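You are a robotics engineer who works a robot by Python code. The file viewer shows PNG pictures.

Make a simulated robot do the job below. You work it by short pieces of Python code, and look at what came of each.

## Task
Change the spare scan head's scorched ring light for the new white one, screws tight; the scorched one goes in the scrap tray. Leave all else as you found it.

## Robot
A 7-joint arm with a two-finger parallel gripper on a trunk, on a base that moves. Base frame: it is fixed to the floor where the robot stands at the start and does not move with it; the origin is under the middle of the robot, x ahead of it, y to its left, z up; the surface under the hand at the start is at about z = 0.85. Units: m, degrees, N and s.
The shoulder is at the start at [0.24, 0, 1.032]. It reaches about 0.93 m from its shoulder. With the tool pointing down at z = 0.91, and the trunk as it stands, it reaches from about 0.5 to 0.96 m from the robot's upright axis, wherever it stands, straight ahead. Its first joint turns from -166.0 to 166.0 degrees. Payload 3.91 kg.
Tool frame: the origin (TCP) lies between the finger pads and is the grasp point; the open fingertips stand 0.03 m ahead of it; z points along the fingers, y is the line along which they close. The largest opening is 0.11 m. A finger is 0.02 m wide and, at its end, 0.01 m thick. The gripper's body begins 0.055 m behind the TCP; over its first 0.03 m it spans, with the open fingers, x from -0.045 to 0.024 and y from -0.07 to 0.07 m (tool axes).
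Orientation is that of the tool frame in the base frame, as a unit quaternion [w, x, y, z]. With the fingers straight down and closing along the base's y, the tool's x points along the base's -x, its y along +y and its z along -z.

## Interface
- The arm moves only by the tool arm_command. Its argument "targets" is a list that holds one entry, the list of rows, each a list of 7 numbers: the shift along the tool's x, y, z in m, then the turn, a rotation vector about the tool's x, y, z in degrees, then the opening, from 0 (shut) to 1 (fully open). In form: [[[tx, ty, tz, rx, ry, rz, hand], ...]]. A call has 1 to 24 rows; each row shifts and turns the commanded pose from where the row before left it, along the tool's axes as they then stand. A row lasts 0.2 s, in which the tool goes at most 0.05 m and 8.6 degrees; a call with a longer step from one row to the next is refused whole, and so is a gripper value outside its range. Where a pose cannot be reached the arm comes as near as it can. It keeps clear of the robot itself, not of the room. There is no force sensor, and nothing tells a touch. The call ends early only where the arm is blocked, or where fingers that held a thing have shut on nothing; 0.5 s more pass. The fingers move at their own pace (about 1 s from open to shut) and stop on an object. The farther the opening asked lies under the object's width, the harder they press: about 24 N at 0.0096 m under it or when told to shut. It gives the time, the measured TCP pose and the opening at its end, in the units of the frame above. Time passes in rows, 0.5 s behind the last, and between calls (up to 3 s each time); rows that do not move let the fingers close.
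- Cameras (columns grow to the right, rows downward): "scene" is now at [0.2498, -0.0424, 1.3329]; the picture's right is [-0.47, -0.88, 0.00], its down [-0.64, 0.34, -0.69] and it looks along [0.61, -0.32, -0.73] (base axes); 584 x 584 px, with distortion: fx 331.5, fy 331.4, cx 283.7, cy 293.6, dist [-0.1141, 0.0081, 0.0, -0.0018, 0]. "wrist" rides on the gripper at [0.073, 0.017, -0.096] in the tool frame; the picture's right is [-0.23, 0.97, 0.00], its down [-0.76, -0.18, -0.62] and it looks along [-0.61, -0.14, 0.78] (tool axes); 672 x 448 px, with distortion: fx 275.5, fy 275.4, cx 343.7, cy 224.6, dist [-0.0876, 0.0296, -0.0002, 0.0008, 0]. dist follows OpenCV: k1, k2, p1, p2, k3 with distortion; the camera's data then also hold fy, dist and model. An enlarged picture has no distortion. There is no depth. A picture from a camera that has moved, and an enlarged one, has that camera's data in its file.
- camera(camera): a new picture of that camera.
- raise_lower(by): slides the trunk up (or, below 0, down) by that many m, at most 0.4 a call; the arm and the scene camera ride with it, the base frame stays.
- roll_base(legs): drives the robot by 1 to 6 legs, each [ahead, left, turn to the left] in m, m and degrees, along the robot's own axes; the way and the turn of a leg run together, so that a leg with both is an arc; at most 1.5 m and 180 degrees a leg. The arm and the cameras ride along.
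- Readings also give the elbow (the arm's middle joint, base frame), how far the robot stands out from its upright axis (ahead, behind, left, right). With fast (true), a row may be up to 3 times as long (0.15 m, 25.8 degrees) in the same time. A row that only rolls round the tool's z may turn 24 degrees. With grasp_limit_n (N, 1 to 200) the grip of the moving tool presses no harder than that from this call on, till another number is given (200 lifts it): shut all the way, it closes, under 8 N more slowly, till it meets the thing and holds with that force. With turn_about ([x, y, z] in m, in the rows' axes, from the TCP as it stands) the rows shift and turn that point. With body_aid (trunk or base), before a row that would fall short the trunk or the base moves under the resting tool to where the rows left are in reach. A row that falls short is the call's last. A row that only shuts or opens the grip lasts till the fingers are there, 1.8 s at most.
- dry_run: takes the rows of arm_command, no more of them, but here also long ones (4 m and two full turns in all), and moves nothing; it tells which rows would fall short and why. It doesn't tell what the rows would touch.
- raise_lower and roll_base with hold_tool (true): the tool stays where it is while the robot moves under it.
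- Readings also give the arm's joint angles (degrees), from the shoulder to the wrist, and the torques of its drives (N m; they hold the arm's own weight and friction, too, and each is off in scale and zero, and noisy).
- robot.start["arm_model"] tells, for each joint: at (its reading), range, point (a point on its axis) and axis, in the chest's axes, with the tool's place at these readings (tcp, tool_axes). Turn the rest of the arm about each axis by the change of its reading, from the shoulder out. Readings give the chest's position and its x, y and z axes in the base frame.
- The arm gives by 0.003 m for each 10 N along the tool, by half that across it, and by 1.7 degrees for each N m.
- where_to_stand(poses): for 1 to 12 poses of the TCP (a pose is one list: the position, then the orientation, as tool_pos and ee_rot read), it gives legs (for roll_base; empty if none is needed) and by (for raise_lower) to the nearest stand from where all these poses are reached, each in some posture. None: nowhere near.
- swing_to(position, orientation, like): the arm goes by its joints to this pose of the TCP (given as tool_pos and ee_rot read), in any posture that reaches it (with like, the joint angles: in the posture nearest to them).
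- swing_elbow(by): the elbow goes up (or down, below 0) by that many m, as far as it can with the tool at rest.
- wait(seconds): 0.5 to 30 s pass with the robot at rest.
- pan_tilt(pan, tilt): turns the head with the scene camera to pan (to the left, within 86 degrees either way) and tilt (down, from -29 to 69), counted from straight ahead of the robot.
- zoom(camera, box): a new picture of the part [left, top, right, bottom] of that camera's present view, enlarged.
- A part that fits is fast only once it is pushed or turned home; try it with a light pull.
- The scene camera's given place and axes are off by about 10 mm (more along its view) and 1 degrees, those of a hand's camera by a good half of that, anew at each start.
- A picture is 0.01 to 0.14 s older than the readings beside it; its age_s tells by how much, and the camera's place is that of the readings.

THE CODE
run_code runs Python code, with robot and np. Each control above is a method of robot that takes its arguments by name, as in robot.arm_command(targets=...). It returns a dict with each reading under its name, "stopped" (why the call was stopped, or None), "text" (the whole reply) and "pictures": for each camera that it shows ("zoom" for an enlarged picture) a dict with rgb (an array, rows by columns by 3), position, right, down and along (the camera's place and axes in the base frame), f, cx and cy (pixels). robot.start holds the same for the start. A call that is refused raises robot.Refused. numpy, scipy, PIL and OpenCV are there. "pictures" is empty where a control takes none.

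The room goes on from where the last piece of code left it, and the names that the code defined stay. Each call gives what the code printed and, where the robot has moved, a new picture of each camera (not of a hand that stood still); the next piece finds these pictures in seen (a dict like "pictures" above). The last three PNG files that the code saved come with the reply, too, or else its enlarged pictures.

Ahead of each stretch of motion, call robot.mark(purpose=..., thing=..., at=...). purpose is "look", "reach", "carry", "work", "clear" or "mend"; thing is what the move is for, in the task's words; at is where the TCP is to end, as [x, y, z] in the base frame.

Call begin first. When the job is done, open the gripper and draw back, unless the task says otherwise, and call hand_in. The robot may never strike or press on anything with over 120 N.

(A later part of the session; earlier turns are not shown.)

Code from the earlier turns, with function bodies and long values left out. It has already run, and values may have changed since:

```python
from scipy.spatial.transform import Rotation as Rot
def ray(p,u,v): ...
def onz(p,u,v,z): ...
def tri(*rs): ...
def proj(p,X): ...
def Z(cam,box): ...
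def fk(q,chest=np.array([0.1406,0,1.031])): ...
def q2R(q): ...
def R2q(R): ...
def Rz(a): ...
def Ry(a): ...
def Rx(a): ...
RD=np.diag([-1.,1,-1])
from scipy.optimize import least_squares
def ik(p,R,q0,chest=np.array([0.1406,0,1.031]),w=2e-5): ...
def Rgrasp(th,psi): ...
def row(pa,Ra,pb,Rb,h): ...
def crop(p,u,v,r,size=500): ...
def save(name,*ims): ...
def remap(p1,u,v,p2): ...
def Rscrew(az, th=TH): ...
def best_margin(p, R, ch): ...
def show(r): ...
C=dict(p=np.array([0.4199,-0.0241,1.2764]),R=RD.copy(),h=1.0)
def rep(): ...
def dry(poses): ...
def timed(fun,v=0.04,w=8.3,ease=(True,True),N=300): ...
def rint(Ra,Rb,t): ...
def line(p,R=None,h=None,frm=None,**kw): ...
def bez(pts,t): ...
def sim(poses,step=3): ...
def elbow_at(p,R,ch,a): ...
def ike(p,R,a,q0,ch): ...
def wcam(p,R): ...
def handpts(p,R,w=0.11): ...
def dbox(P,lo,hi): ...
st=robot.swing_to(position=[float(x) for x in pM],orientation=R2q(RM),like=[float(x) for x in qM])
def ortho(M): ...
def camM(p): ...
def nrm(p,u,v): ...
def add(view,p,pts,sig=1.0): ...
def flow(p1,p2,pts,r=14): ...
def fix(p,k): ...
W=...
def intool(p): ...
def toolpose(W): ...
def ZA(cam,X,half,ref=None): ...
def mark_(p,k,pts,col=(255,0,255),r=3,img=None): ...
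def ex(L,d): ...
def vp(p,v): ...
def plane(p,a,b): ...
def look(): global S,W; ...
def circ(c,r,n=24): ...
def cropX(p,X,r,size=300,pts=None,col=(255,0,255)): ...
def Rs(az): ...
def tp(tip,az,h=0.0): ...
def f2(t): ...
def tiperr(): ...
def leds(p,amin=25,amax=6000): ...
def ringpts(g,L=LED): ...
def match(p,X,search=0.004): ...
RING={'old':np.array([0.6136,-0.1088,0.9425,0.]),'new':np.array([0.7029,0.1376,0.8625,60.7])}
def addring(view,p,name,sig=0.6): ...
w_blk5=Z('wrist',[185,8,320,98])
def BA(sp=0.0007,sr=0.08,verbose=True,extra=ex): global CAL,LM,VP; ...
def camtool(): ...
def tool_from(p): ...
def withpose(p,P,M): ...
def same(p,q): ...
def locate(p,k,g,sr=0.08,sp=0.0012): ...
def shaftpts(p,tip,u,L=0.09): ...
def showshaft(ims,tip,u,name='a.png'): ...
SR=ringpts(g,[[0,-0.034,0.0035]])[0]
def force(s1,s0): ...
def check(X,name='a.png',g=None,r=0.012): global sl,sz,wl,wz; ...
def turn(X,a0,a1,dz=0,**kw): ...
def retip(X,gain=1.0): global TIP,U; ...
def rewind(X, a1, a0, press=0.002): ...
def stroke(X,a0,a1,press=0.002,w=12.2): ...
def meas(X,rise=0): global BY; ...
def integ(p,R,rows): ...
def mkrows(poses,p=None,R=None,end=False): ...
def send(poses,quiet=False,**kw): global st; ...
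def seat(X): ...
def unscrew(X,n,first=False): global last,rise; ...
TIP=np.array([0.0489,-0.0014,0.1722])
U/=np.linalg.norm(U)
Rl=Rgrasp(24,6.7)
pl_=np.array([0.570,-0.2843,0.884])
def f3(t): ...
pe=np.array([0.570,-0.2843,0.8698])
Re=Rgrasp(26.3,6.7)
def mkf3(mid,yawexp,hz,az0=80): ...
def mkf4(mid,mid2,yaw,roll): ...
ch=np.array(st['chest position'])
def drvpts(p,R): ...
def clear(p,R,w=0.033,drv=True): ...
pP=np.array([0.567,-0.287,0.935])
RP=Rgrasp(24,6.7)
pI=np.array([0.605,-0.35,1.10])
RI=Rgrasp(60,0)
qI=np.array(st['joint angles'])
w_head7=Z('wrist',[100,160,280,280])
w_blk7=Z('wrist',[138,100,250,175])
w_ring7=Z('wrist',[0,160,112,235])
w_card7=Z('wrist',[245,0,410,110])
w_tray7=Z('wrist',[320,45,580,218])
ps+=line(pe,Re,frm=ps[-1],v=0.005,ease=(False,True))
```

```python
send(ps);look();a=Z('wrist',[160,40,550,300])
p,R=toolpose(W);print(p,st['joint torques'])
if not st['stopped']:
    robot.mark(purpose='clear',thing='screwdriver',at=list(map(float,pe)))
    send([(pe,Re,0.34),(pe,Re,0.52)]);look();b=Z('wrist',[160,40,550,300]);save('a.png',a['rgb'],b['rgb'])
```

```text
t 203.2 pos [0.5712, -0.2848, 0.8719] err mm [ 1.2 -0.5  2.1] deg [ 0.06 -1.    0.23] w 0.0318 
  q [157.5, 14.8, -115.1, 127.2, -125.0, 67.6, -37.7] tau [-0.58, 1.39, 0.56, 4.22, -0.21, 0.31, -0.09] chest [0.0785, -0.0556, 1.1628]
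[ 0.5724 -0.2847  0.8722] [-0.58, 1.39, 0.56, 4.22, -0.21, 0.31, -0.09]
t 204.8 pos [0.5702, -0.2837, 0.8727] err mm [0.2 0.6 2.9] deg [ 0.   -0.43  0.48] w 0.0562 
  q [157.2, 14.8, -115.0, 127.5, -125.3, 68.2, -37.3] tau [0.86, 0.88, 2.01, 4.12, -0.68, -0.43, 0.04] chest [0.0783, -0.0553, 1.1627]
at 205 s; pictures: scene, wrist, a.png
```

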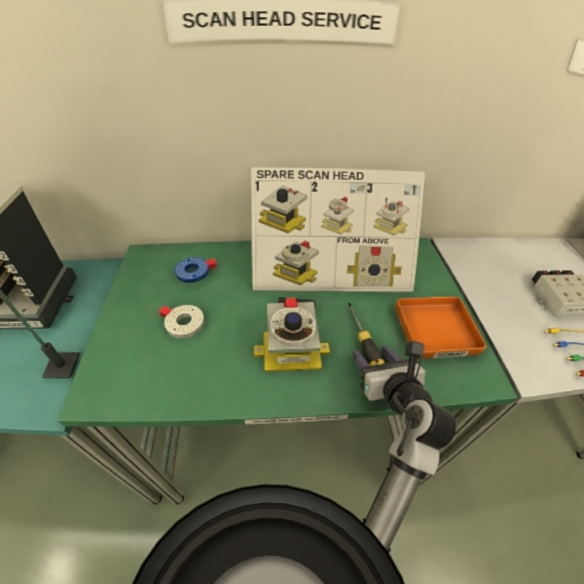

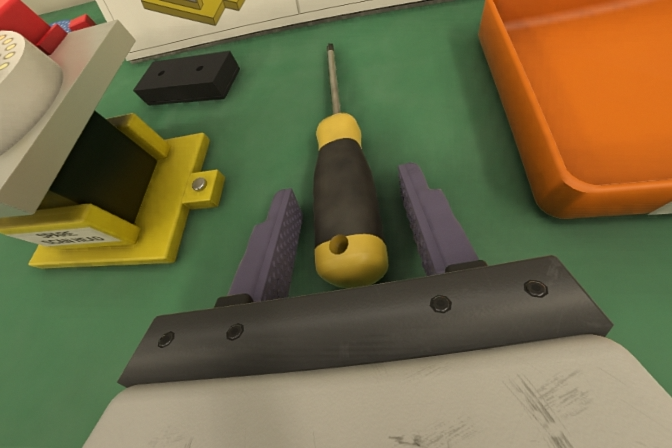

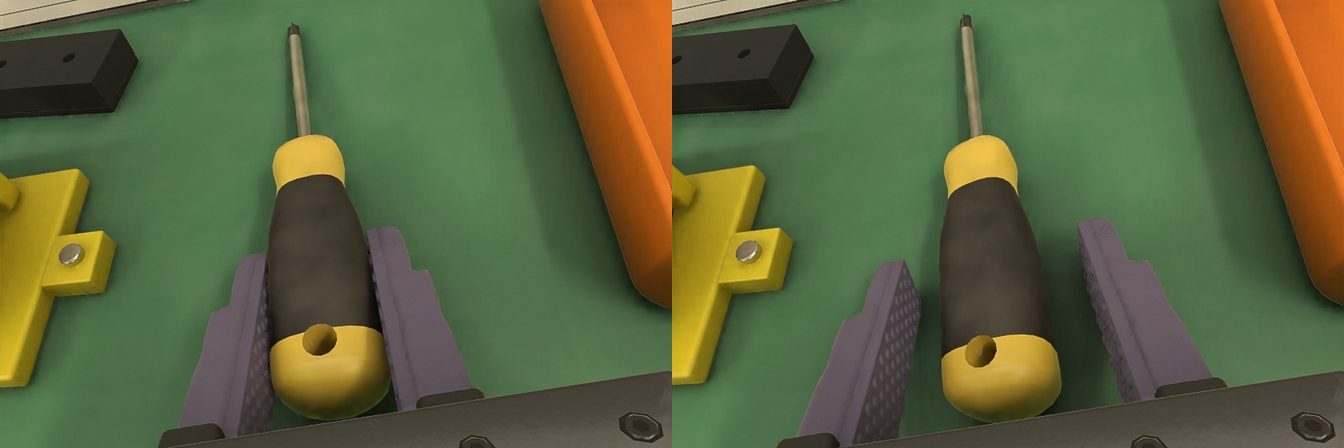

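```python
add('w7',w_blk7,dict(k1=(402,222.5),k2=(236.5,233.5),kFR=(482,131.5),kFL=(141,155),kNL=(164,320),kNR=(499,302),pFR=(311,403.5)))
add('w5',w_blk5,dict(kFL=(331,439.5),kNL=(447,405),kNR=(283,71)))
add('w7',w_card7,dict(cL=(756.5-672,140.5),cR=(1169-672,42.5),cC=(957.5-672,90.5),cSL=(861-672,116),cSR=(1055.5-672,69.5)))
add('w7',w_head7,dict(boltR=(551.5,208.5),pFL=(77,102),pNL=(181,432),pNR=(434,388),lens=(185.5,293)))
addring('w7',w_head7,'old');addring('w7',w_ring7,'new');BA(verbose=False);print(CAL,RING,{k:LM[k] for k in LM if k[0] in 'kp'})
def Rd(az): return Rz(az-180)@RD
pa=C['p'].copy();Ra=C['R'].copy();pb=np.array([SR[0],SR[1],1.005])
def f5(t):
    s=np.clip((t-0.1)/0.8,0,1)
    return bez([pa,pa+[0,0,0.14],[0.60,-0.25,1.08],pb+[0,0,0.07],pb],t),Rz(83.3*s**1.5)@rint(Ra,Rd(6.7),s),(0.52 if t<0.2 else 0.19)
ps=timed(f5,v=0.03,w=7.5);t=dry(ps);print(len(ps),t,np.array([clear(p,R,h*0.11,False)[0] for p,R,h in ps]).round(3))
```

```text
w7 old 33; w7 new 64; {'s': array([ 0.0011,  0.0056,  0.0063,  0.0042,  0.0072, -0.0068]), 'w': array([-0.0024, -0.0016, -0.0051,  0.0056,  0.0024,  0.003 ])} {'old': array([ 0.6134, -0.1081,  0.9439,  0.0824]), 'new': array([ 0.7039,  0.1386,  0.8619, 60.777 ])} {'k1': array([ 0.7324, -0.1489,  0.865 ]), 'k2': array([ 0.7395, -0.1052,  0.8646]), 'kFL': array([ 0.763 , -0.0857,  0.8641]), 'kFR': array([ 0.7482, -0.1746,  0.8648]), 'kNL': array([ 0.7237, -0.0797,  0.8647]), 'kNR': array([ 0.709 , -0.1679,  0.8645]), 'pFL': array([ 0.6826, -0.0582,  0.9295]), 'pFR': array([ 0.683 , -0.1581,  0.9293]), 'pNL': array([ 0.5637, -0.0584,  0.9293]), 'pNR': array([ 0.5639, -0.1581,  0.9285])}
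19 every row is in reach [0.068 0.066 0.068 0.083 0.079 0.074 0.07  0.068 0.067 0.066 0.064 0.062 0.06  0.056 0.051 0.045 0.038 0.022 0.013]
at 205 s; pictures: scene, wrist
```

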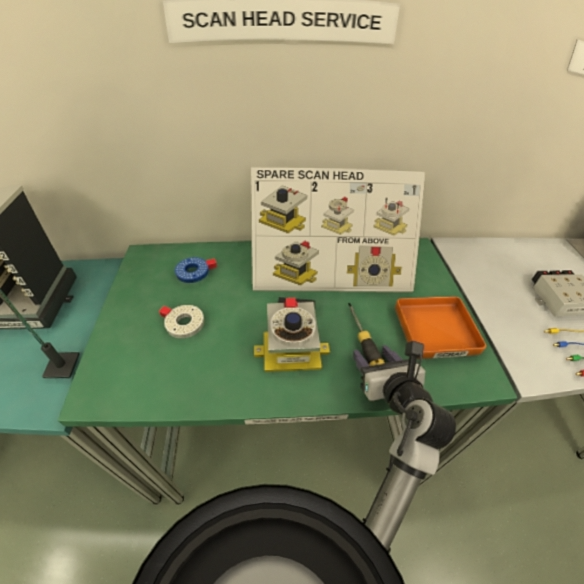

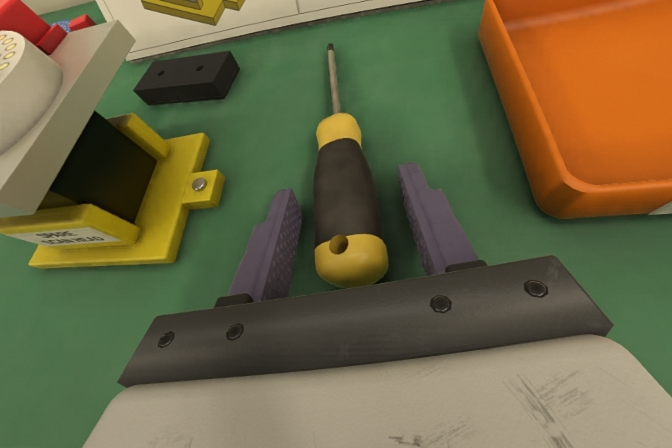

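```python
GOLD=RING['old'].copy();SR=ringpts(GOLD,[[0,-0.034,0.0035]])[0];SL=ringpts(GOLD,[[0,0.034,0.0035]])[0]
robot.mark(purpose='reach',thing='right screw',at=[float(SR[0]),float(SR[1]),0.9765])
send(ps);look();print(st['elbow'])
def poseerr(pic):
    p,R=tool_from(pic);print('vision-cmd mm',((p-C['p'])*1e3).round(2),'deg',np.degrees(Rot.from_matrix(R@C['R'].T).as_rotvec()).round(2),'| reading',((toolpose(W)[0]-C['p'])*1e3).round(1));return p,R
wb=ZA('wrist',GOLD[:3],135,W);wl=locate(wb,'w',GOLD);p,R=poseerr(wl)
sz=Z('scene',[245,280,338,373]);sl=locate(sz,'s',GOLD,sr=0.02)
def padpts(p,R,w): return p+np.array([[x,y,0.03] for x in(-.01,.01) for y in(-w/2,w/2)])@R.T
save('a.png',mark_(wl,None,np.vstack([padpts(p,R,st['width']),SR+[0,0,0.0052],SL+[0,0,0.0052]])));save('b.png',mark_(sl,None,np.vstack([padpts(p,R,st['width']),padpts(p,R,st['width']+0.02),SR+[0,0,0.0052],SL+[0,0,0.0052]])))
addring('w8',wb,'old')
```

```text
t 209.0 pos [0.6149, -0.1425, 1.0045] err mm [ 1.5 -0.  -0.5] deg [ 0.19 -0.02 -0.05] w 0.0212 
  q [68.4, 90.8, -82.8, 114.8, -86.2, 96.2, -43.3] tau [-0.46, 14.35, 7.67, -0.73, 0.0, -0.1, -0.06] chest [0.0783, -0.0567, 1.16]
[0.3463, -0.3796, 1.1664]
vision-cmd mm [ 2.02  1.38 -0.87] deg [ 0.2  -0.02  0.06] | reading [ 1.5  0.8 -0.4]
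w8 old 39;
at 209 s; pictures: scene, wrist, a.png, b.png
```

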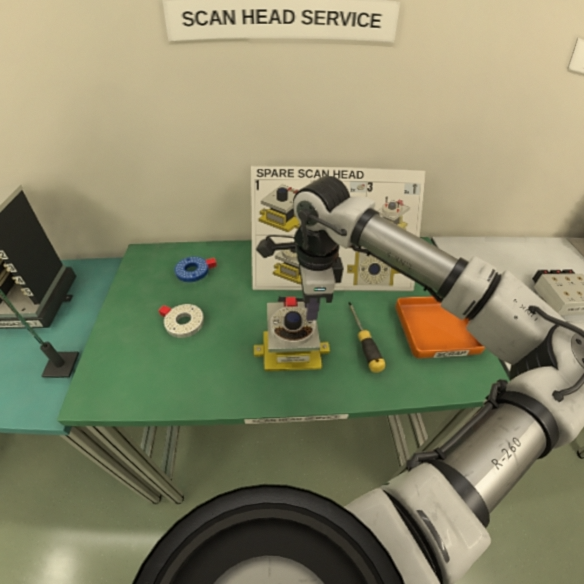

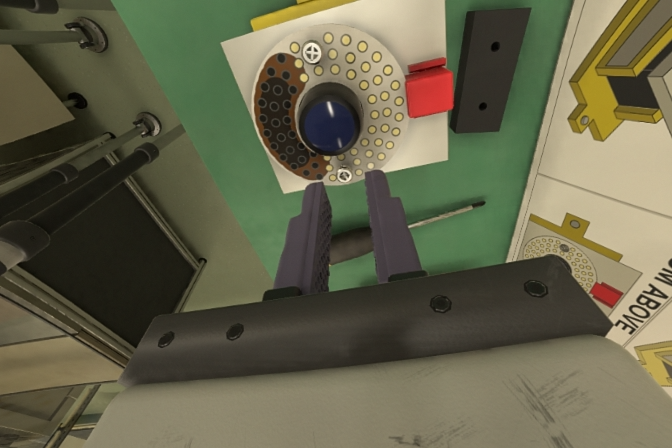

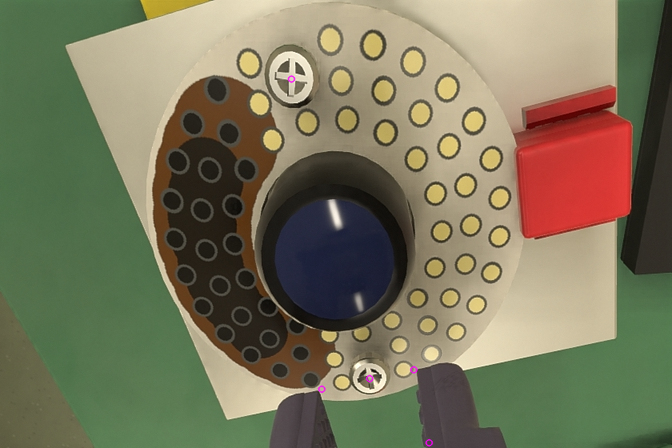

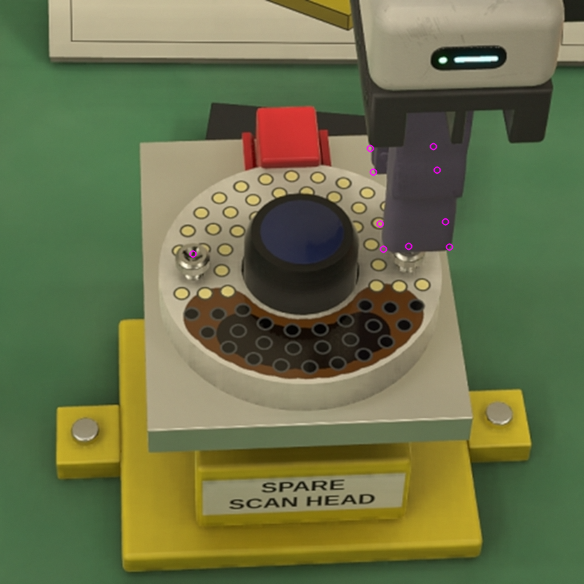

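```python
w_blk8=Z('wrist',[385,0,595,140])
C['p']=C['p']+np.array([0.0021,0.0009,-0.0007]);C['R']=Rx(0.12)@C['R']
pgs=np.array([SR[0],SR[1],0.9768]);send(line(pgs,Rd(90),v=0.012));look()
wb=ZA('wrist',GOLD[:3],160,W);wl=locate(wb,'w',GOLD);p,R=poseerr(wl)
wz=same(Z('wrist',[294,165,406,240]),wl);sz=Z('scene',[245,280,338,373]);sl=locate(sz,'s',GOLD,sr=0.02)
P_=np.vstack([padpts(p,R,st['width']),p+R@[0,0,0.024]])
save('a.png',mark_(wz,None,P_),mark_(w_blk8,'w',list(LM.values())));save('b.png',mark_(sl,None,np.vstack([P_,padpts(p,R,st['width']+0.02)])))
```

```text
t 210.1 pos [0.6128, -0.1446, 0.9769] err mm [-0.7 -2.5  0.1] deg [ 0.09  0.06 -0.05] w 0.0212 
  q [69.1, 89.0, -85.7, 115.6, -88.9, 94.3, -43.5] tau [-0.72, 14.24, 7.66, -0.39, -0.03, -0.1, -0.06] chest [0.0784, -0.0567, 1.16]
vision-cmd mm [-0.59 -0.79  0.56] deg [ 0.2  -0.02 -0.01] | reading [-2.5 -3.5  0.4]
at 210 s; pictures: scene, wrist, a.png, b.png
```

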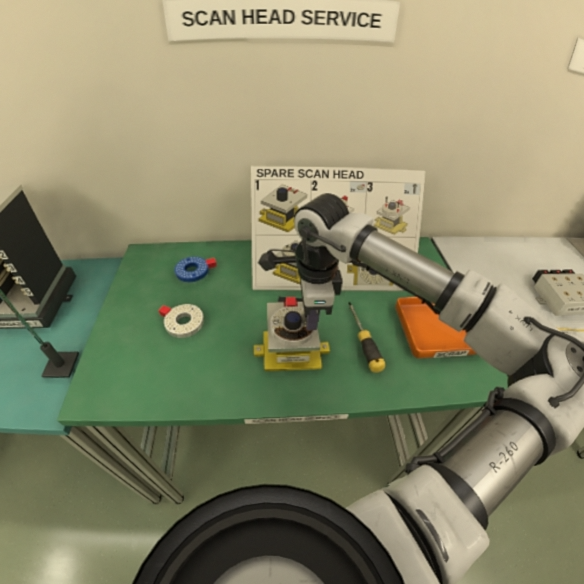

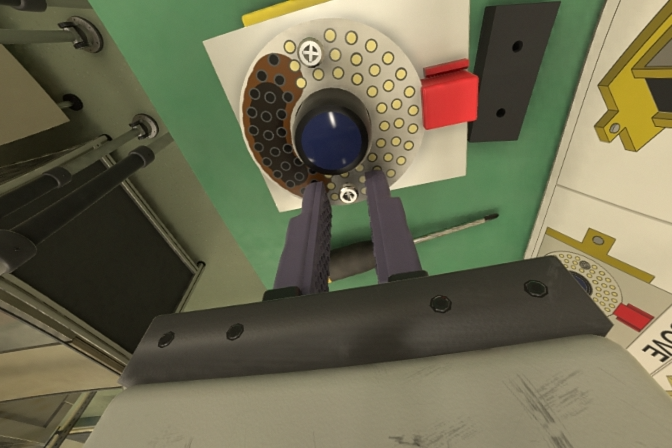

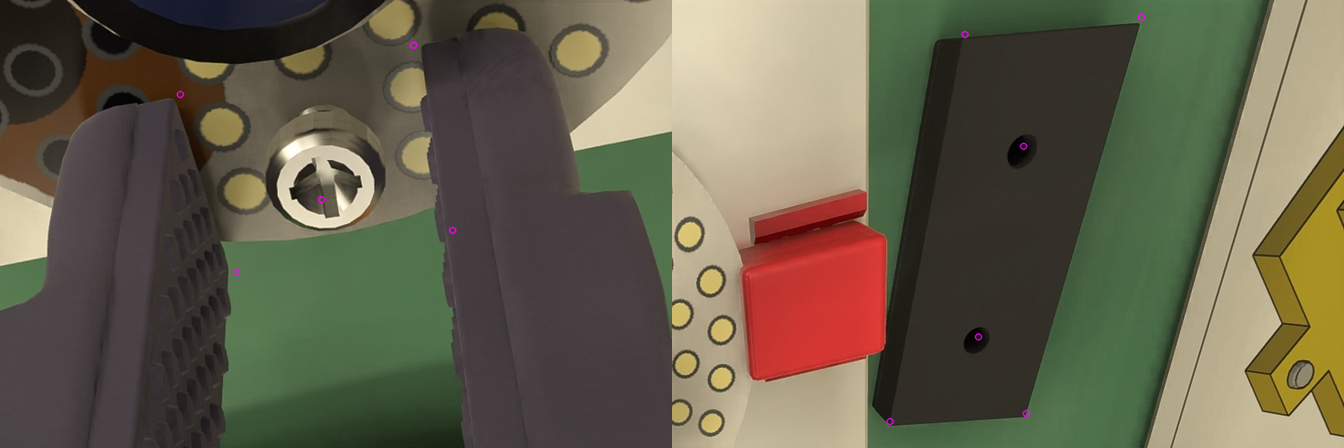

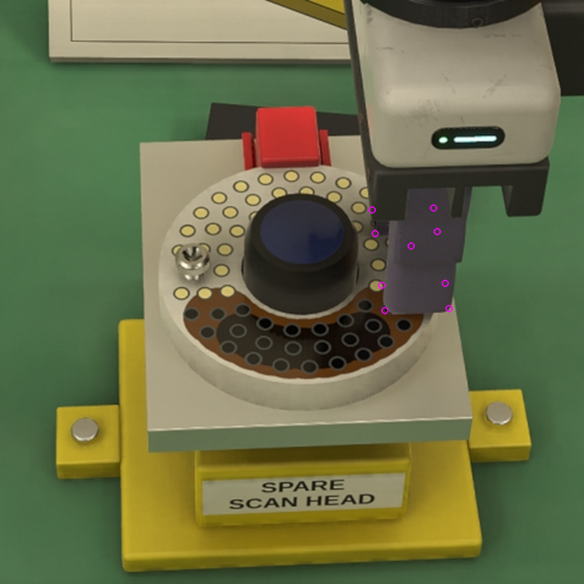

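```python
w_pre=wz
send([(C['p'],C['R'],0.0)],grasp_limit_n=14);look();w_c=Z('wrist',[294,150,406,225])
robot.mark(purpose='carry',thing='right screw',at=[0.7324,-0.1489,0.898])
send(line(C['p']+[0,0,0.008],v=0.003,ease=(True,False))+line(C['p']+[0,0,0.04],frm=(C['p']+[0,0,0.008],C['R'],0.0),v=0.012,ease=(False,True)));look()
w_l=Z('wrist',[294,150,406,225]);sz=Z('scene',[255,270,348,363])
save('a.png',w_c['rgb'],w_l['rgb']);save('b.png',sz['rgb'])
```

```text
t 211.3 pos [0.6131, -0.1446, 0.9768] err mm [-0.4 -2.5 -0. ] deg [ 0.09  0.06 -0.05] w 0.0103 
  q [69.1, 89.0, -85.7, 115.6, -88.9, 94.3, -43.5] tau [-0.4, 14.49, 7.65, -0.18, 0.05, 0.03, -0.05] chest [0.0784, -0.0567, 1.16]
t 213.2 pos [0.6118, -0.1449, 1.0183] err mm [-1.7 -2.8  1.5] deg [ 0.17 -0.02 -0.05] w 0.0103 
  q [68.8, 92.0, -81.4, 114.9, -84.5, 96.8, -43.4] tau [-0.79, 14.41, 7.52, -1.01, 0.04, 0.0, -0.07] chest [0.0784, -0.0567, 1.16]
at 213 s; pictures: scene, wrist, a.png, b.png
```

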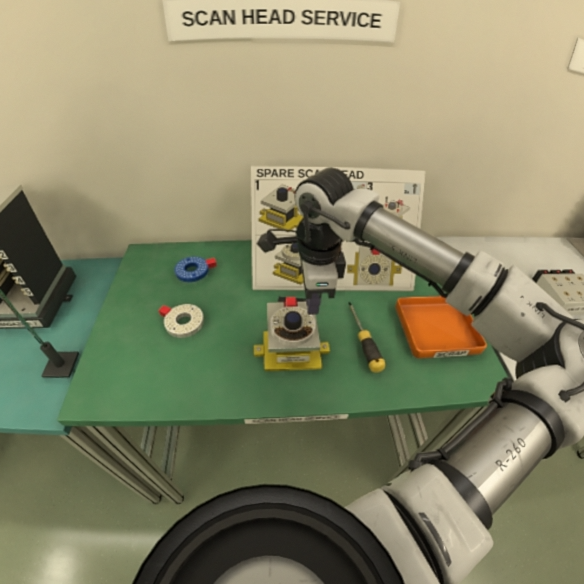

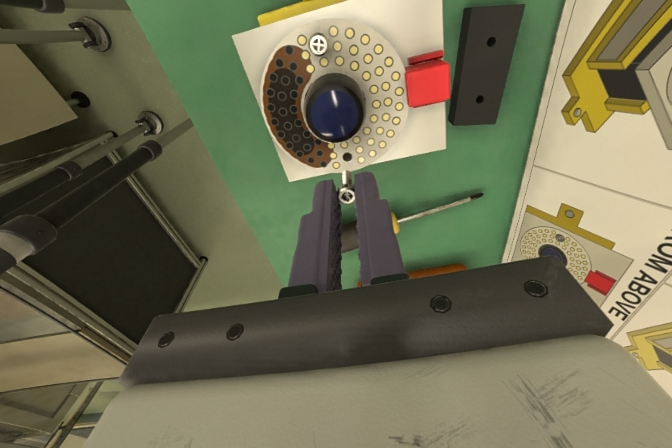

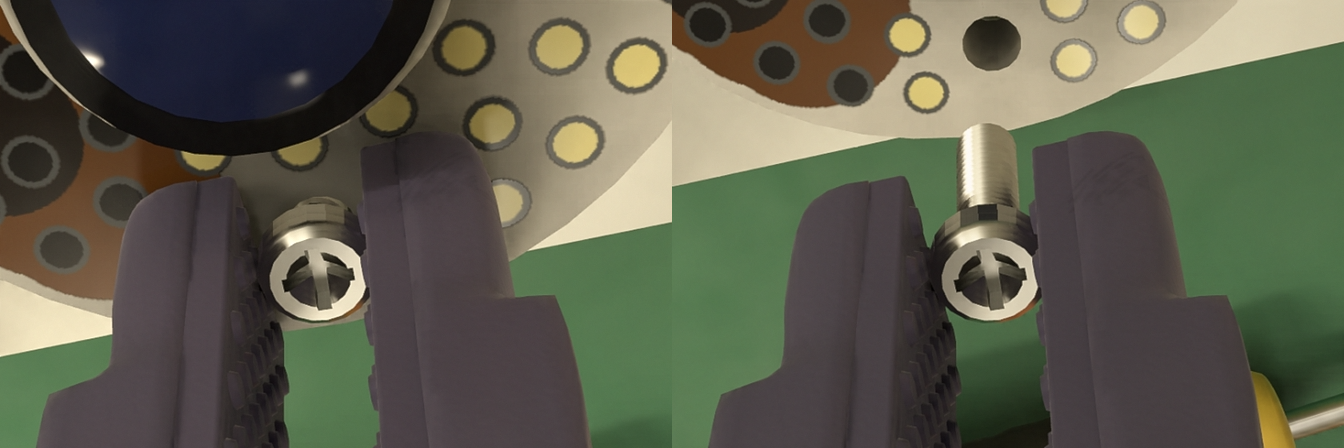

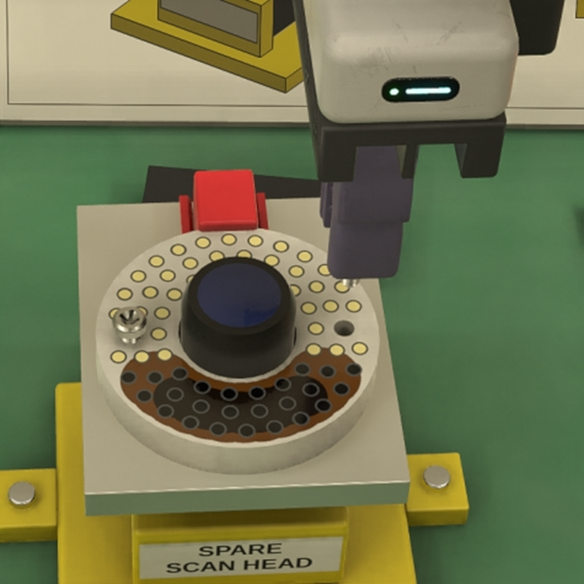

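```python
wb=ZA('wrist',GOLD[:3],135,W);wl=locate(wb,'w',GOLD,sp=0.002);p,R=poseerr(wl);sl=locate(sz,'s',GOLD,sr=0.02,sp=0.002)
w_blk9=Z('wrist',[385,0,580,130]);addring('w9',wb,'old');addring('s9',sz,'old')
add('w8',w_blk8,dict(k1=(976.5-672,340),k2=(1021.5-672,151),kFR=(1026-672,417),kFL=(1139-672,23),kNL=(963-672,38),kNR=(890-672,426)))
wt=intool(w_l)
for z in (0.046,0.048,0.05): print('tip',onz(wt,313.5,148,z),'head',onz(wt,318,277,z-0.0238))
ST=onz(wt,313.5,148,0.048);X=p+R@ST
save('a.png',cropX(wt,ST,0.008,448,circ(ST,0.0025)),cropX(sl,X,0.008,448,circ(X,0.0025)),mark_(same(w_blk9,wl),None,list(LM.values())))
```

```text
vision-cmd mm [-0.83 -0.93  0.89] deg [ 0.28 -0.16  0.12] | reading [-1.3 -2.2  0.6]
w9 old 39; s9 old 31; tip [0.0024 0.0001 0.046 ] head [0.0024 0.0002 0.0222]
tip [ 0.0014 -0.0001  0.048 ] head [ 0.0012 -0.      0.0242]
tip [ 0.0003 -0.0003  0.05  ] head [-0.0001 -0.0003  0.0262]
at 213 s; pictures: a.png
```

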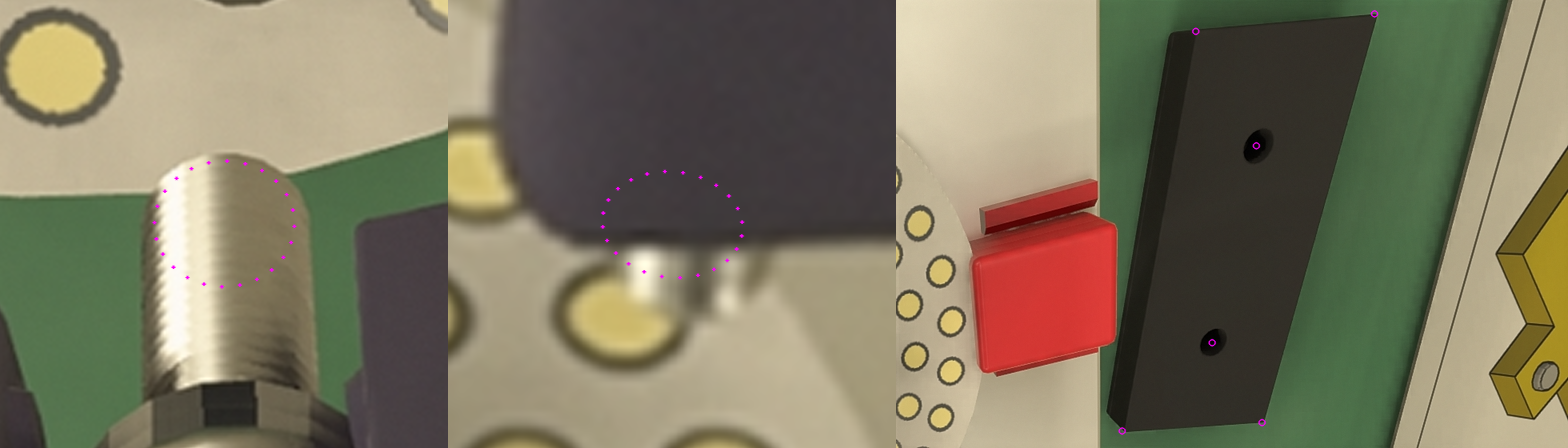

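```python
add('w9',w_blk9,dict(k1=(1213-896,342),k2=(1258.5-896,146),kFR=(1263-896,423),kFL=(1377-896,14),kNL=(1196-896,31),kNR=(1122-896,432)))
BA(sp=0.001,sr=0.1,verbose=False);print(CAL,RING,{k:LM[k] for k in LM if k[0] in 'k'})
ST=np.array([0.0003,-0.0002,0.050])
def sp_(X,az,h=0.0): return np.array(X)-Rd(az)@ST,Rd(az),h
Ta=C['p']+C['R']@ST;Tb=LM['k1']+[0,0,0.005]
ps=timed(lambda t:sp_(bez([Ta,Ta+[0.03,-0.005,0.02],Tb+[0,0,0.14],Tb+[0,0,0.07],Tb],t),90+90*min(1,t/0.7)),v=0.025)
print(len(ps),np.array([p+R@ST for p,R,h in ps]).round(3).tolist())
send(ps);look()
wk=ZA('wrist',(LM['k1']+LM['k2'])/2,110,W);wz=Z('wrist',[294,135,406,210])
save('a.png',mark_(wk,'w',list(LM.values())),mark_(intool(wz),None,[ST,ST+[0,0,0.005]]))
```

```text
{'s': array([ 0.0014,  0.0057,  0.0062,  0.0042,  0.0072, -0.007 ]), 'w': array([-0.0023, -0.0016, -0.0052,  0.0058,  0.0021,  0.0025])} {'old': array([ 0.6133, -0.1084,  0.944 ,  0.0831]), 'new': array([ 0.7038,  0.1383,  0.862 , 60.7827])} {'k1': array([ 0.7323, -0.1491,  0.8651]), 'k2': array([ 0.7393, -0.1057,  0.865 ]), 'kFL': array([ 0.7627, -0.0863,  0.8646]), 'kFR': array([ 0.7481, -0.1749,  0.8652]), 'kNL': array([ 0.7236, -0.08  ,  0.8648]), 'kNR': array([ 0.7087, -0.1684,  0.8652])}
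16 [[0.617, -0.142, 0.969], [0.627, -0.144, 0.974], [0.638, -0.145, 0.978], [0.65, -0.145, 0.982], [0.663, -0.146, 0.983], [0.675, -0.147, 0.984], [0.686, -0.147, 0.982], [0.697, -0.148, 0.978], [0.706, -0.148, 0.973], [0.714, -0.149, 0.965], [0.721, -0.149, 0.955], [0.726, -0.149, 0.941], [0.731, -0.149, 0.918], [0.732, -0.149, 0.894], [0.732, -0.149, 0.877], [0.732, -0.149, 0.87]]
t 216.9 pos [0.734, -0.1493, 0.92] err mm [ 1.4 -0.4 -0.1] deg [ 0.12 -0.14  0.15] w 0.0103 
  q [54.2, 83.9, -89.1, 89.3, -96.2, 90.8, -145.1] tau [-0.02, 18.23, 8.27, 1.06, 0.02, 0.0, 0.01] chest [0.0781, -0.0562, 1.1615]
at 217 s; pictures: scene, wrist, a.png
```

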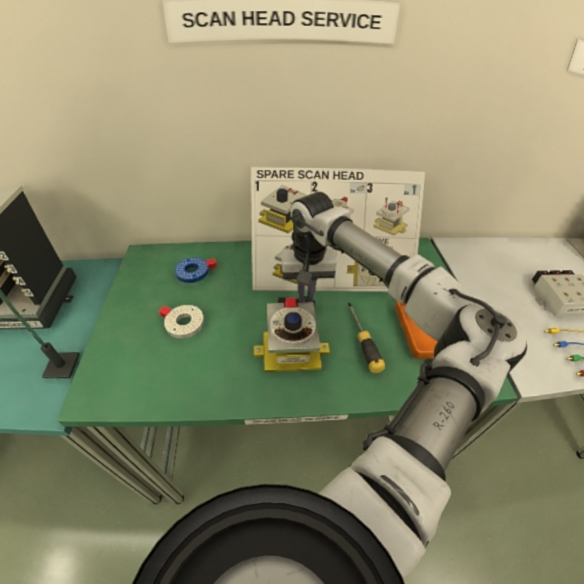

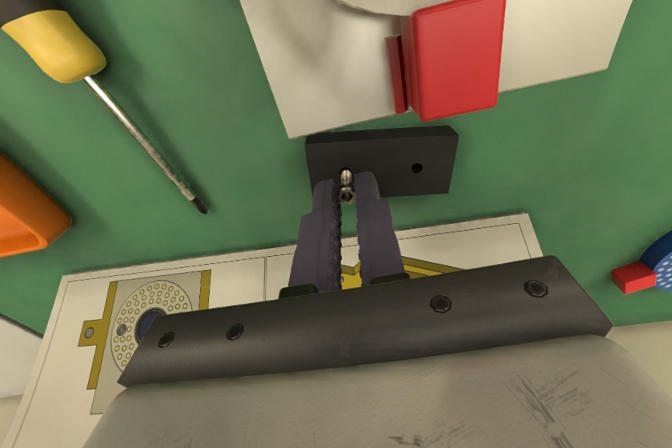

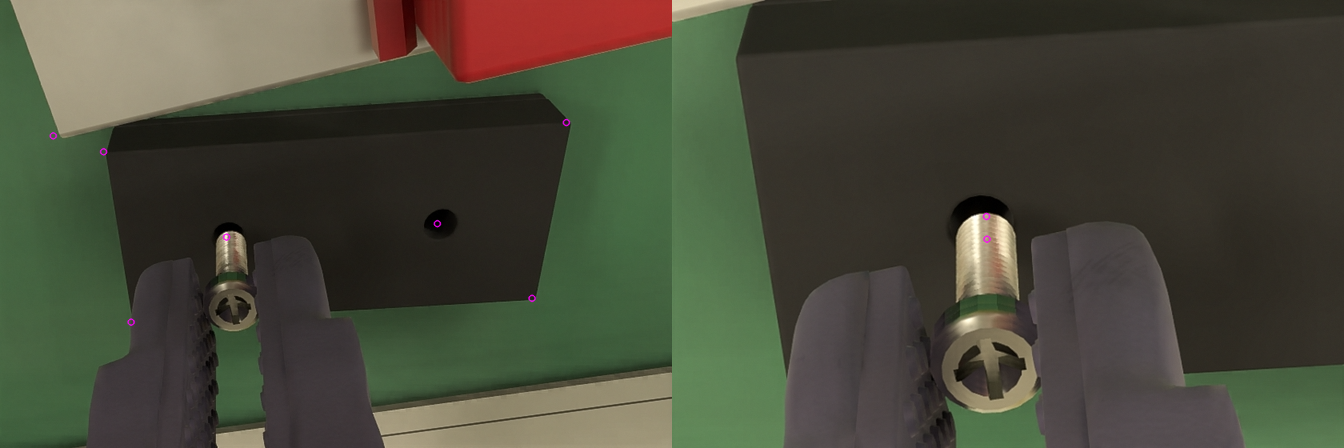

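```python
def bright(im,g=3.0): return np.clip(im.astype(float)*g,0,255).astype(np.uint8)
def pnp(obs,k='w',sr=0.1,sp=0.002):
    p0=fix(obs[0][0],k);P0,M0=p0['position'],camM(p0)
    def cam(p,x): return withpose(p,P0+x[:3],Rot.from_rotvec(x[3:]).as_matrix()@M0)
    def f(x): return np.r_[np.concatenate([(proj(cam(p,x),X)[0]-uv)/0.8 for p,X,uv in obs]),x[:3]/sp,x[3:]/np.radians(sr)]
    s=least_squares(f,np.zeros(6),x_scale=1e-3);print('res px',(s.fun[:-6]*0.8).round(1));return cam(obs[0][0],s.x)
wl=pnp([(wk,LM['k2'],(440.5,223.5)),(wk,LM['kNL'],(570,122.5)),(wk,LM['kFL'],(535.5,299)),(wz,LM['kNR'],(64.5,59)),(wz,LM['k1'],(308.5,223.5))])
p,R=poseerr(wl);print('tip-hole',(p+R@ST-LM['k1'])*1e3)
wz2=same(wz,wl);wz2['rgb']=bright(wz['rgb'],2.5);wk2=same(wk,wl);wk2['rgb']=bright(wk['rgb'],2.5)
save('a.png',cropX(wz2,LM['k1'],0.007,500,circ(LM['k1'],0.0033)),cropX(wk2,LM['k2'],0.007,500,circ(LM['k2'],0.0033)),cropX(same(wz,wl),LM['k1'],0.007,500,np.vstack([circ(p+R@ST,0.0026),circ(p+R@(ST-[0,0,0.001]),0.003)])))
```

```text
res px [-0.4  0.5 -0.7  0.  -0.6 -0.7 -0.4 -2.5  1.3  2.7]
vision-cmd mm [-0.99  0.57 -0.18] deg [ 0.07 -0.05  0.  ] | reading [-0.7  1.1  0.1]
tip-hole [-0.9595  0.6674  4.7968]
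at 217 s; pictures: a.png
```

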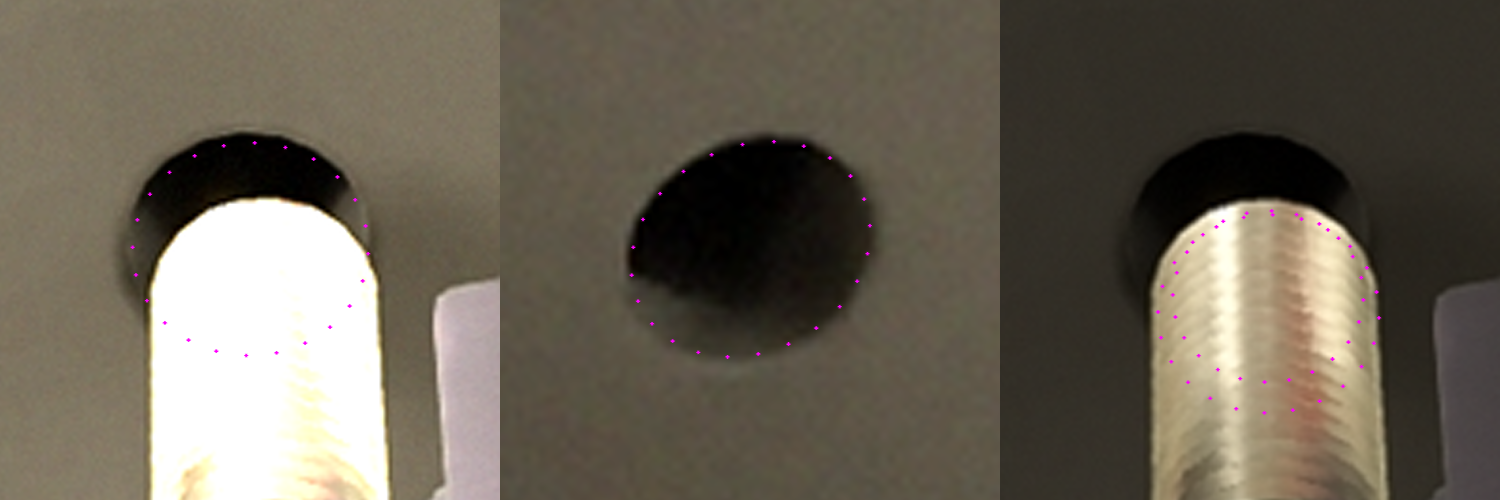

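```python
C['p']=C['p']+np.array([-0.001,0.0006,-0.0002]);K=LM['k1']
send([sp_(K+[0,0,z],180) for z in (0.003,0.0015,0.0,-0.002,-0.005,-0.008,-0.0105)]);look()
wz1=Z('wrist',[294,135,406,210]);save('a.png',wz['rgb'],wz1['rgb'])
```

```text
t 218.7 pos [0.7323, -0.1517, 0.9052] err mm [-0.3 -2.8  0.6] deg [ 0.12 -0.25  0.15] w 0.0103 
  q [54.4, 82.9, -90.2, 89.1, -97.2, 89.5, -145.4] tau [-0.08, 17.33, 7.75, 0.88, -0.01, 0.17, 0.0] chest [0.0781, -0.0562, 1.1615]
at 219 s; pictures: scene, wrist, a.png
```

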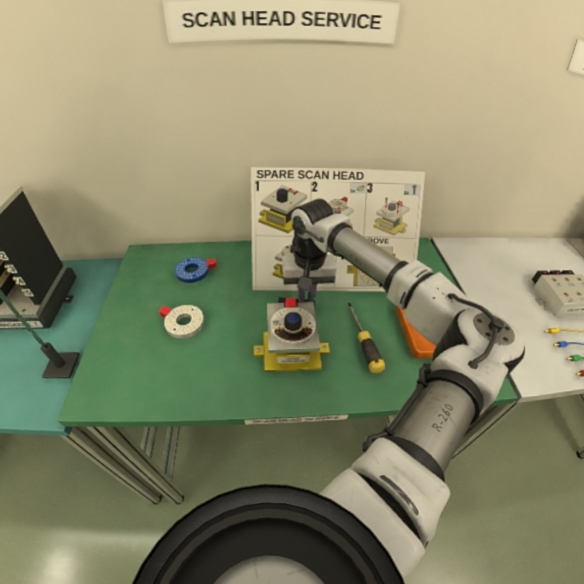

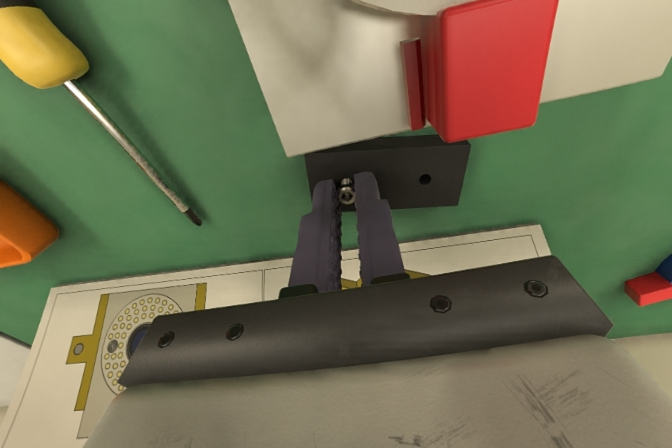

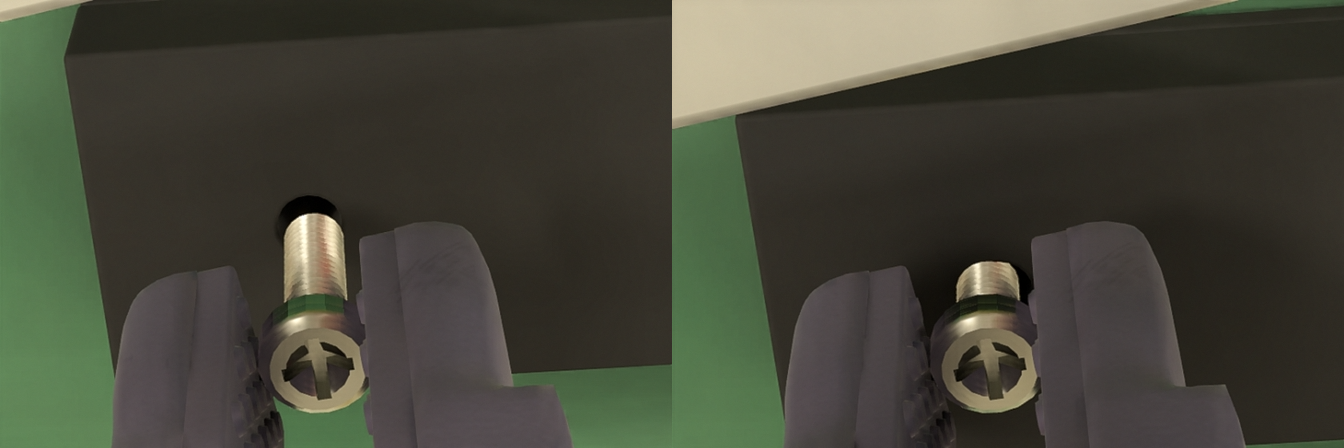

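```python
robot.mark(purpose='clear',thing='right screw',at=list(map(float,C['p']+[0,0,0.05])))
send([(C['p'],C['R'],0.19)]);look();wz2=Z('wrist',[294,135,406,210])
def hop(pb,az0,az1,h,up0,up1,t0=0.25,t1=0.9,v=0.025):
    pa=C['p'].copy();pb=np.array(pb)
    return timed(lambda t:(bez([pa,pa+[0,0,up0*0.55],pa+[0,0,up0],pb+[0,0,up1],pb+[0,0,up1*0.55],pb],t),Rd(az0+(az1-az0)*np.clip((t-t0)/(t1-t0),0,1)),h),v=v)
ps=hop([SL[0],SL[1],0.992],180,90,0.19,0.15,0.04)
print(np.array([p for p,R,h in ps]).round(3).tolist())
robot.mark(purpose='reach',thing='left screw',at=[float(SL[0]),float(SL[1]),0.9765])
send(ps);look()
GOLD=RING['old'].copy();SR=ringpts(GOLD,[[0,-0.034,0.0035]])[0];SL=ringpts(GOLD,[[0,0.034,0.0035]])[0]
wb=ZA('wrist',GOLD[:3],135,W);wl=locate(wb,'w',GOLD,sp=0.002);p,R=poseerr(wl);wk=same(ZA('wrist',LM['k1'],56,W),wl)
save('a.png',wz2['rgb'],mark_(wk,None,[LM['k1'],LM['k2'],LM['k1']+[0,0,0.01]]));save('b.png',mark_(wl,None,np.vstack([ringpts(GOLD),SL+[0,0,0.005]])))
```

```text
t 219.4 pos [0.7322, -0.1518, 0.9052] err mm [-0.4 -2.9  0.6] deg [ 0.12 -0.25  0.15] w 0.0212 
  q [54.4, 82.9, -90.2, 89.1, -97.2, 89.5, -145.4] tau [-0.4, 17.94, 7.83, 0.66, 0.01, 0.0, -0.07] chest [0.0781, -0.0562, 1.1615]
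[[0.733, -0.149, 0.916], [0.732, -0.148, 0.94], [0.729, -0.147, 0.964], [0.722, -0.142, 0.986], [0.714, -0.137, 1.0], [0.704, -0.131, 1.01], [0.692, -0.124, 1.018], [0.68, -0.116, 1.022], [0.667, -0.108, 1.025], [0.655, -0.1, 1.025], [0.643, -0.093, 1.023], [0.633, -0.087, 1.02], [0.625, -0.082, 1.016], [0.619, -0.078, 1.011], [0.616, -0.076, 1.006], [0.614, -0.074, 0.999], [0.613, -0.074, 0.992]]
t 223.2 pos [0.6134, -0.0762, 0.9931] err mm [-0.  -2.   1.1] deg [-0.08 -0.1   0.11] w 0.0212 
  q [60.9, 89.8, -84.8, 117.1, -88.0, 94.8, -33.8] tau [0.14, 14.13, 7.56, -0.55, -0.01, -0.06, -0.08] chest [0.0791, -0.0569, 1.1648]
vision-cmd mm [ 0.47 -0.92  0.54] deg [-0.01 -0.18  0.1 ] | reading [ 0.3 -1.5 -0.6]
at 223 s; pictures: scene, wrist, a.png, b.png
```

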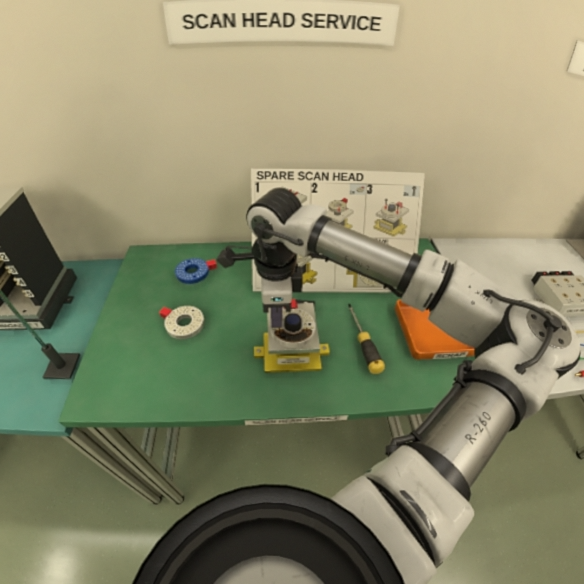

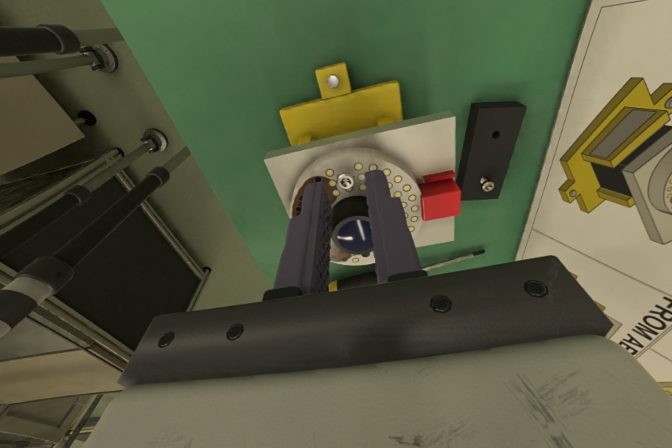

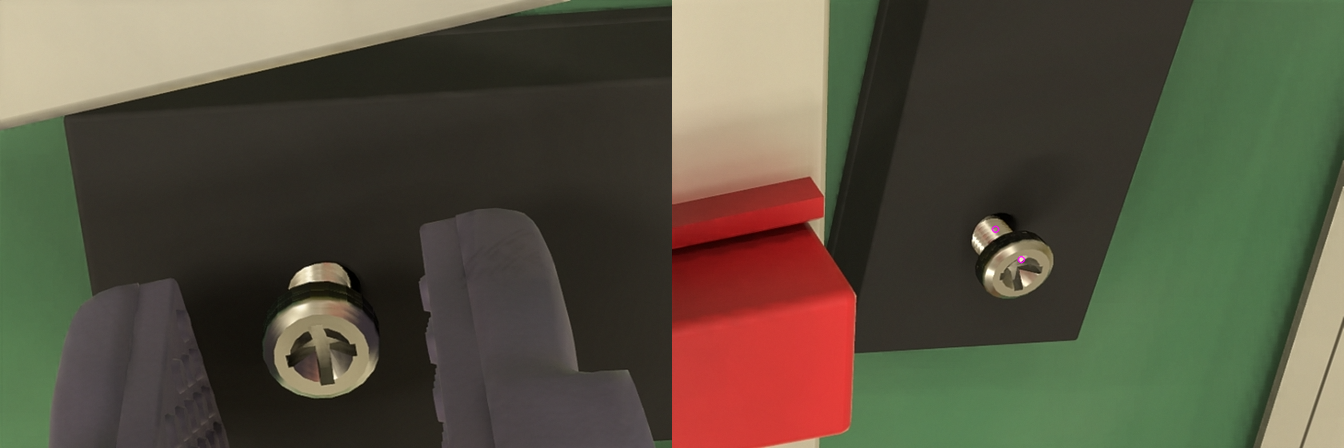

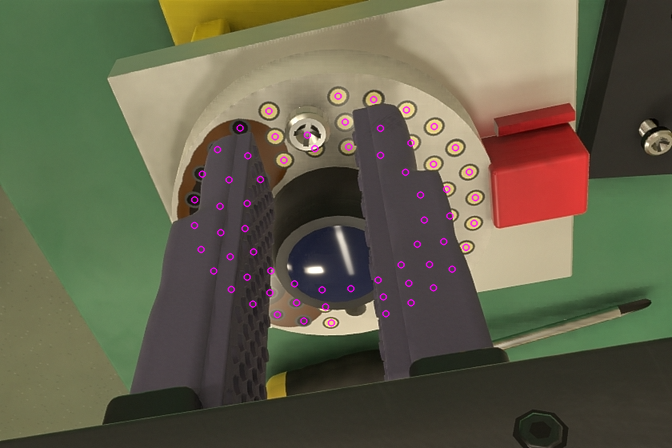

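```python
C['p']=C['p']+np.array([0.0006,-0.0009,0.0005])
pgs=np.array([SL[0],SL[1]+0.0002,0.977]);ps=line(pgs,Rd(90),v=0.009);send(ps+[ps[-1],(pgs,Rd(90),0.0)])
w_c=Z('wrist',[294,150,406,225])
robot.mark(purpose='carry',thing='left screw',at=[0.7393,-0.1057,0.905])
if abs(st['width']-0.0103)<0.001:
    send(line(C['p']+[0,0,0.008],v=0.003,ease=(True,False))+line(C['p']+[0,0,0.04],frm=(C['p']+[0,0,0.008],C['R'],0.0),v=0.012,ease=(False,True)))
look();w_l2=Z('wrist',[294,150,406,225]);sz=Z('scene',[240,270,333,363])
save('a.png',w_c['rgb'],mark_(intool(w_l2),None,[ST]));save('b.png',sz['rgb'])
```

```text
t 225.1 pos [0.6129, -0.0761, 0.9758] err mm [-0.3 -1.9 -1.2] deg [-0.08 -0.1   0.11] w 0.0097 
  q [61.0, 88.7, -86.6, 117.3, -89.7, 93.6, -33.9] tau [-0.26, 14.36, 7.62, -0.17, -0.05, -0.07, -0.04] chest [0.0791, -0.0569, 1.1648]
t 227.0 pos [0.6121, -0.0764, 1.0169] err mm [-1.2 -2.2 -0.1] deg [ 0.01 -0.19  0.11] w 0.0096 
  q [60.6, 91.5, -81.6, 116.8, -85.0, 96.7, -33.6] tau [-0.53, 14.27, 7.55, -0.98, 0.06, 0.06, -0.03] chest [0.0789, -0.0563, 1.1626]
at 227 s; pictures: scene, wrist, a.png, b.png
```

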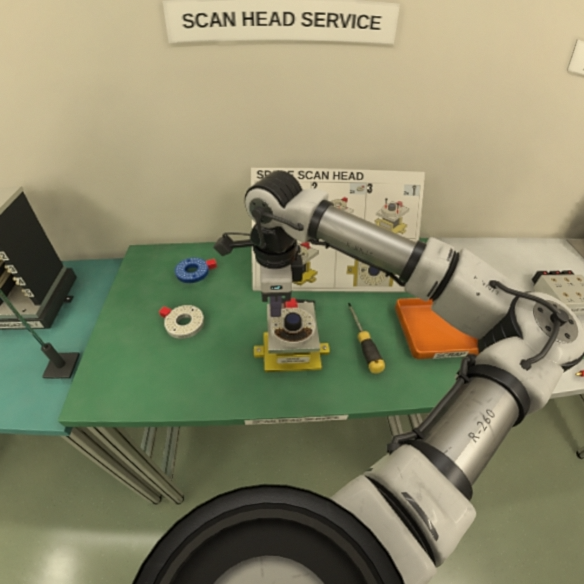

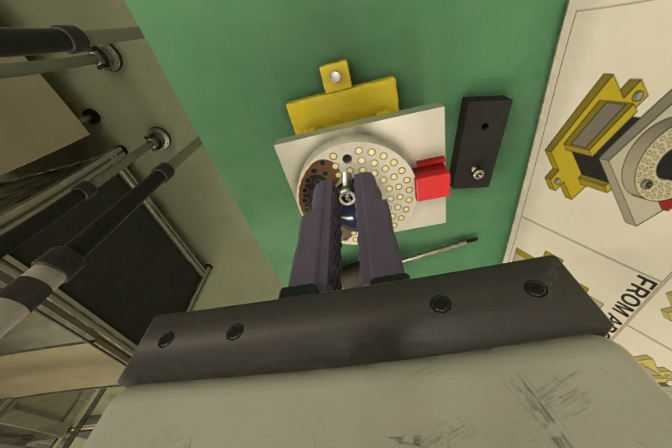

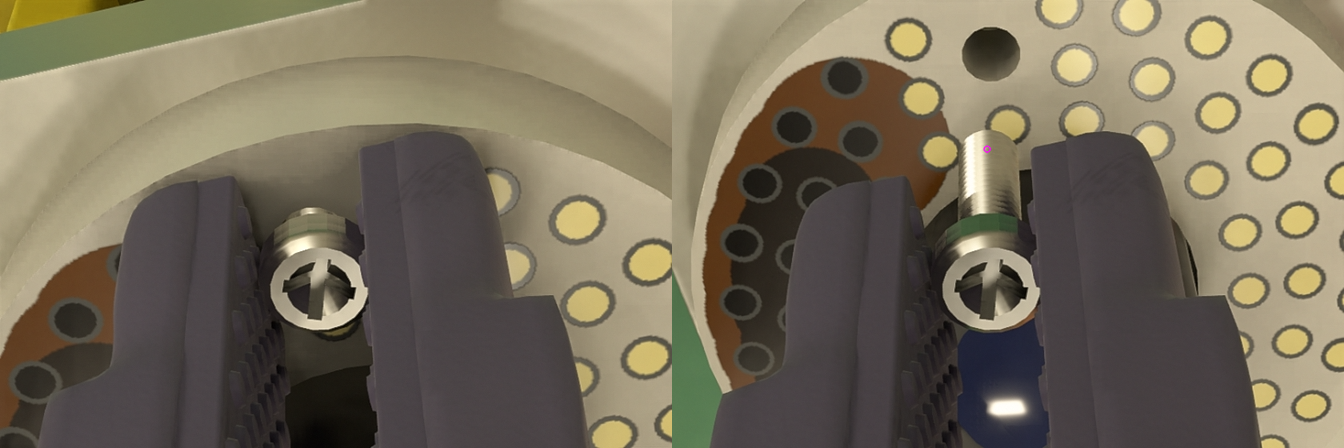

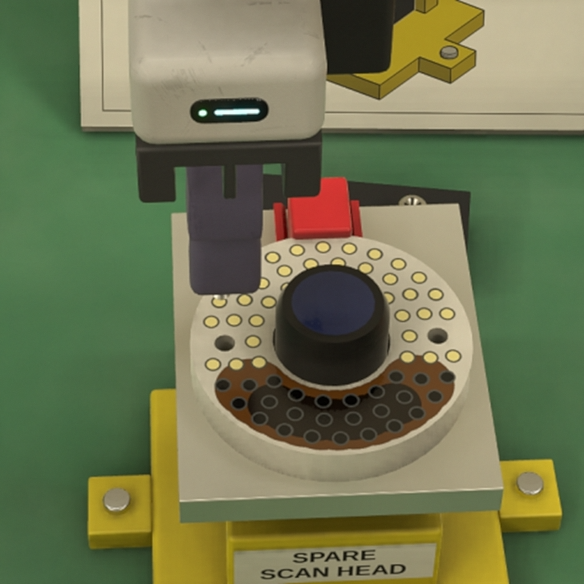

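```python
wb=ZA('wrist',GOLD[:3],135,W);wl=locate(wb,'w',GOLD,sp=0.002);p,R=poseerr(wl)
ST=onz(intool(w_l2),316,153,0.049);print(ST)
K=LM['k2'];Ta=C['p']+C['R']@ST;Tb=K+[0,0,0.004]
ps=timed(lambda t:sp_(bez([Ta,Ta+[0.03,0.005,0.025],Tb+[0,0,0.145],Tb+[0,0,0.07],Tb],t),90+90*min(1,t/0.7)),v=0.025)
send(ps);look()
wk=ZA('wrist',(LM['k1']+LM['k2'])/2,110,W);wz=Z('wrist',[294,135,406,210])
save('a.png',bright(mark_(wk,'w',list(LM.values())),1.5),bright(mark_(intool(wz),None,[ST,ST+[0,0,0.004]]),1.5))
```

```text
vision-cmd mm [-0.51  0.03  0.56] deg [ 0.15 -0.21  0.26] | reading [-1.5 -2.2  1.2]
[ 0.0003 -0.0001  0.049 ]
t 230.5 pos [0.7399, -0.1051, 0.9176] err mm [ 0.3  0.5 -0.4] deg [ 0.01  0.09 -0.08] w 0.0096 
  q [49.4, 83.7, -89.6, 88.6, -96.2, 90.3, -140.8] tau [0.37, 17.86, 7.94, 0.95, -0.06, -0.09, -0.1] chest [0.079, -0.0563, 1.163]
at 231 s; pictures: scene, wrist, a.png
```

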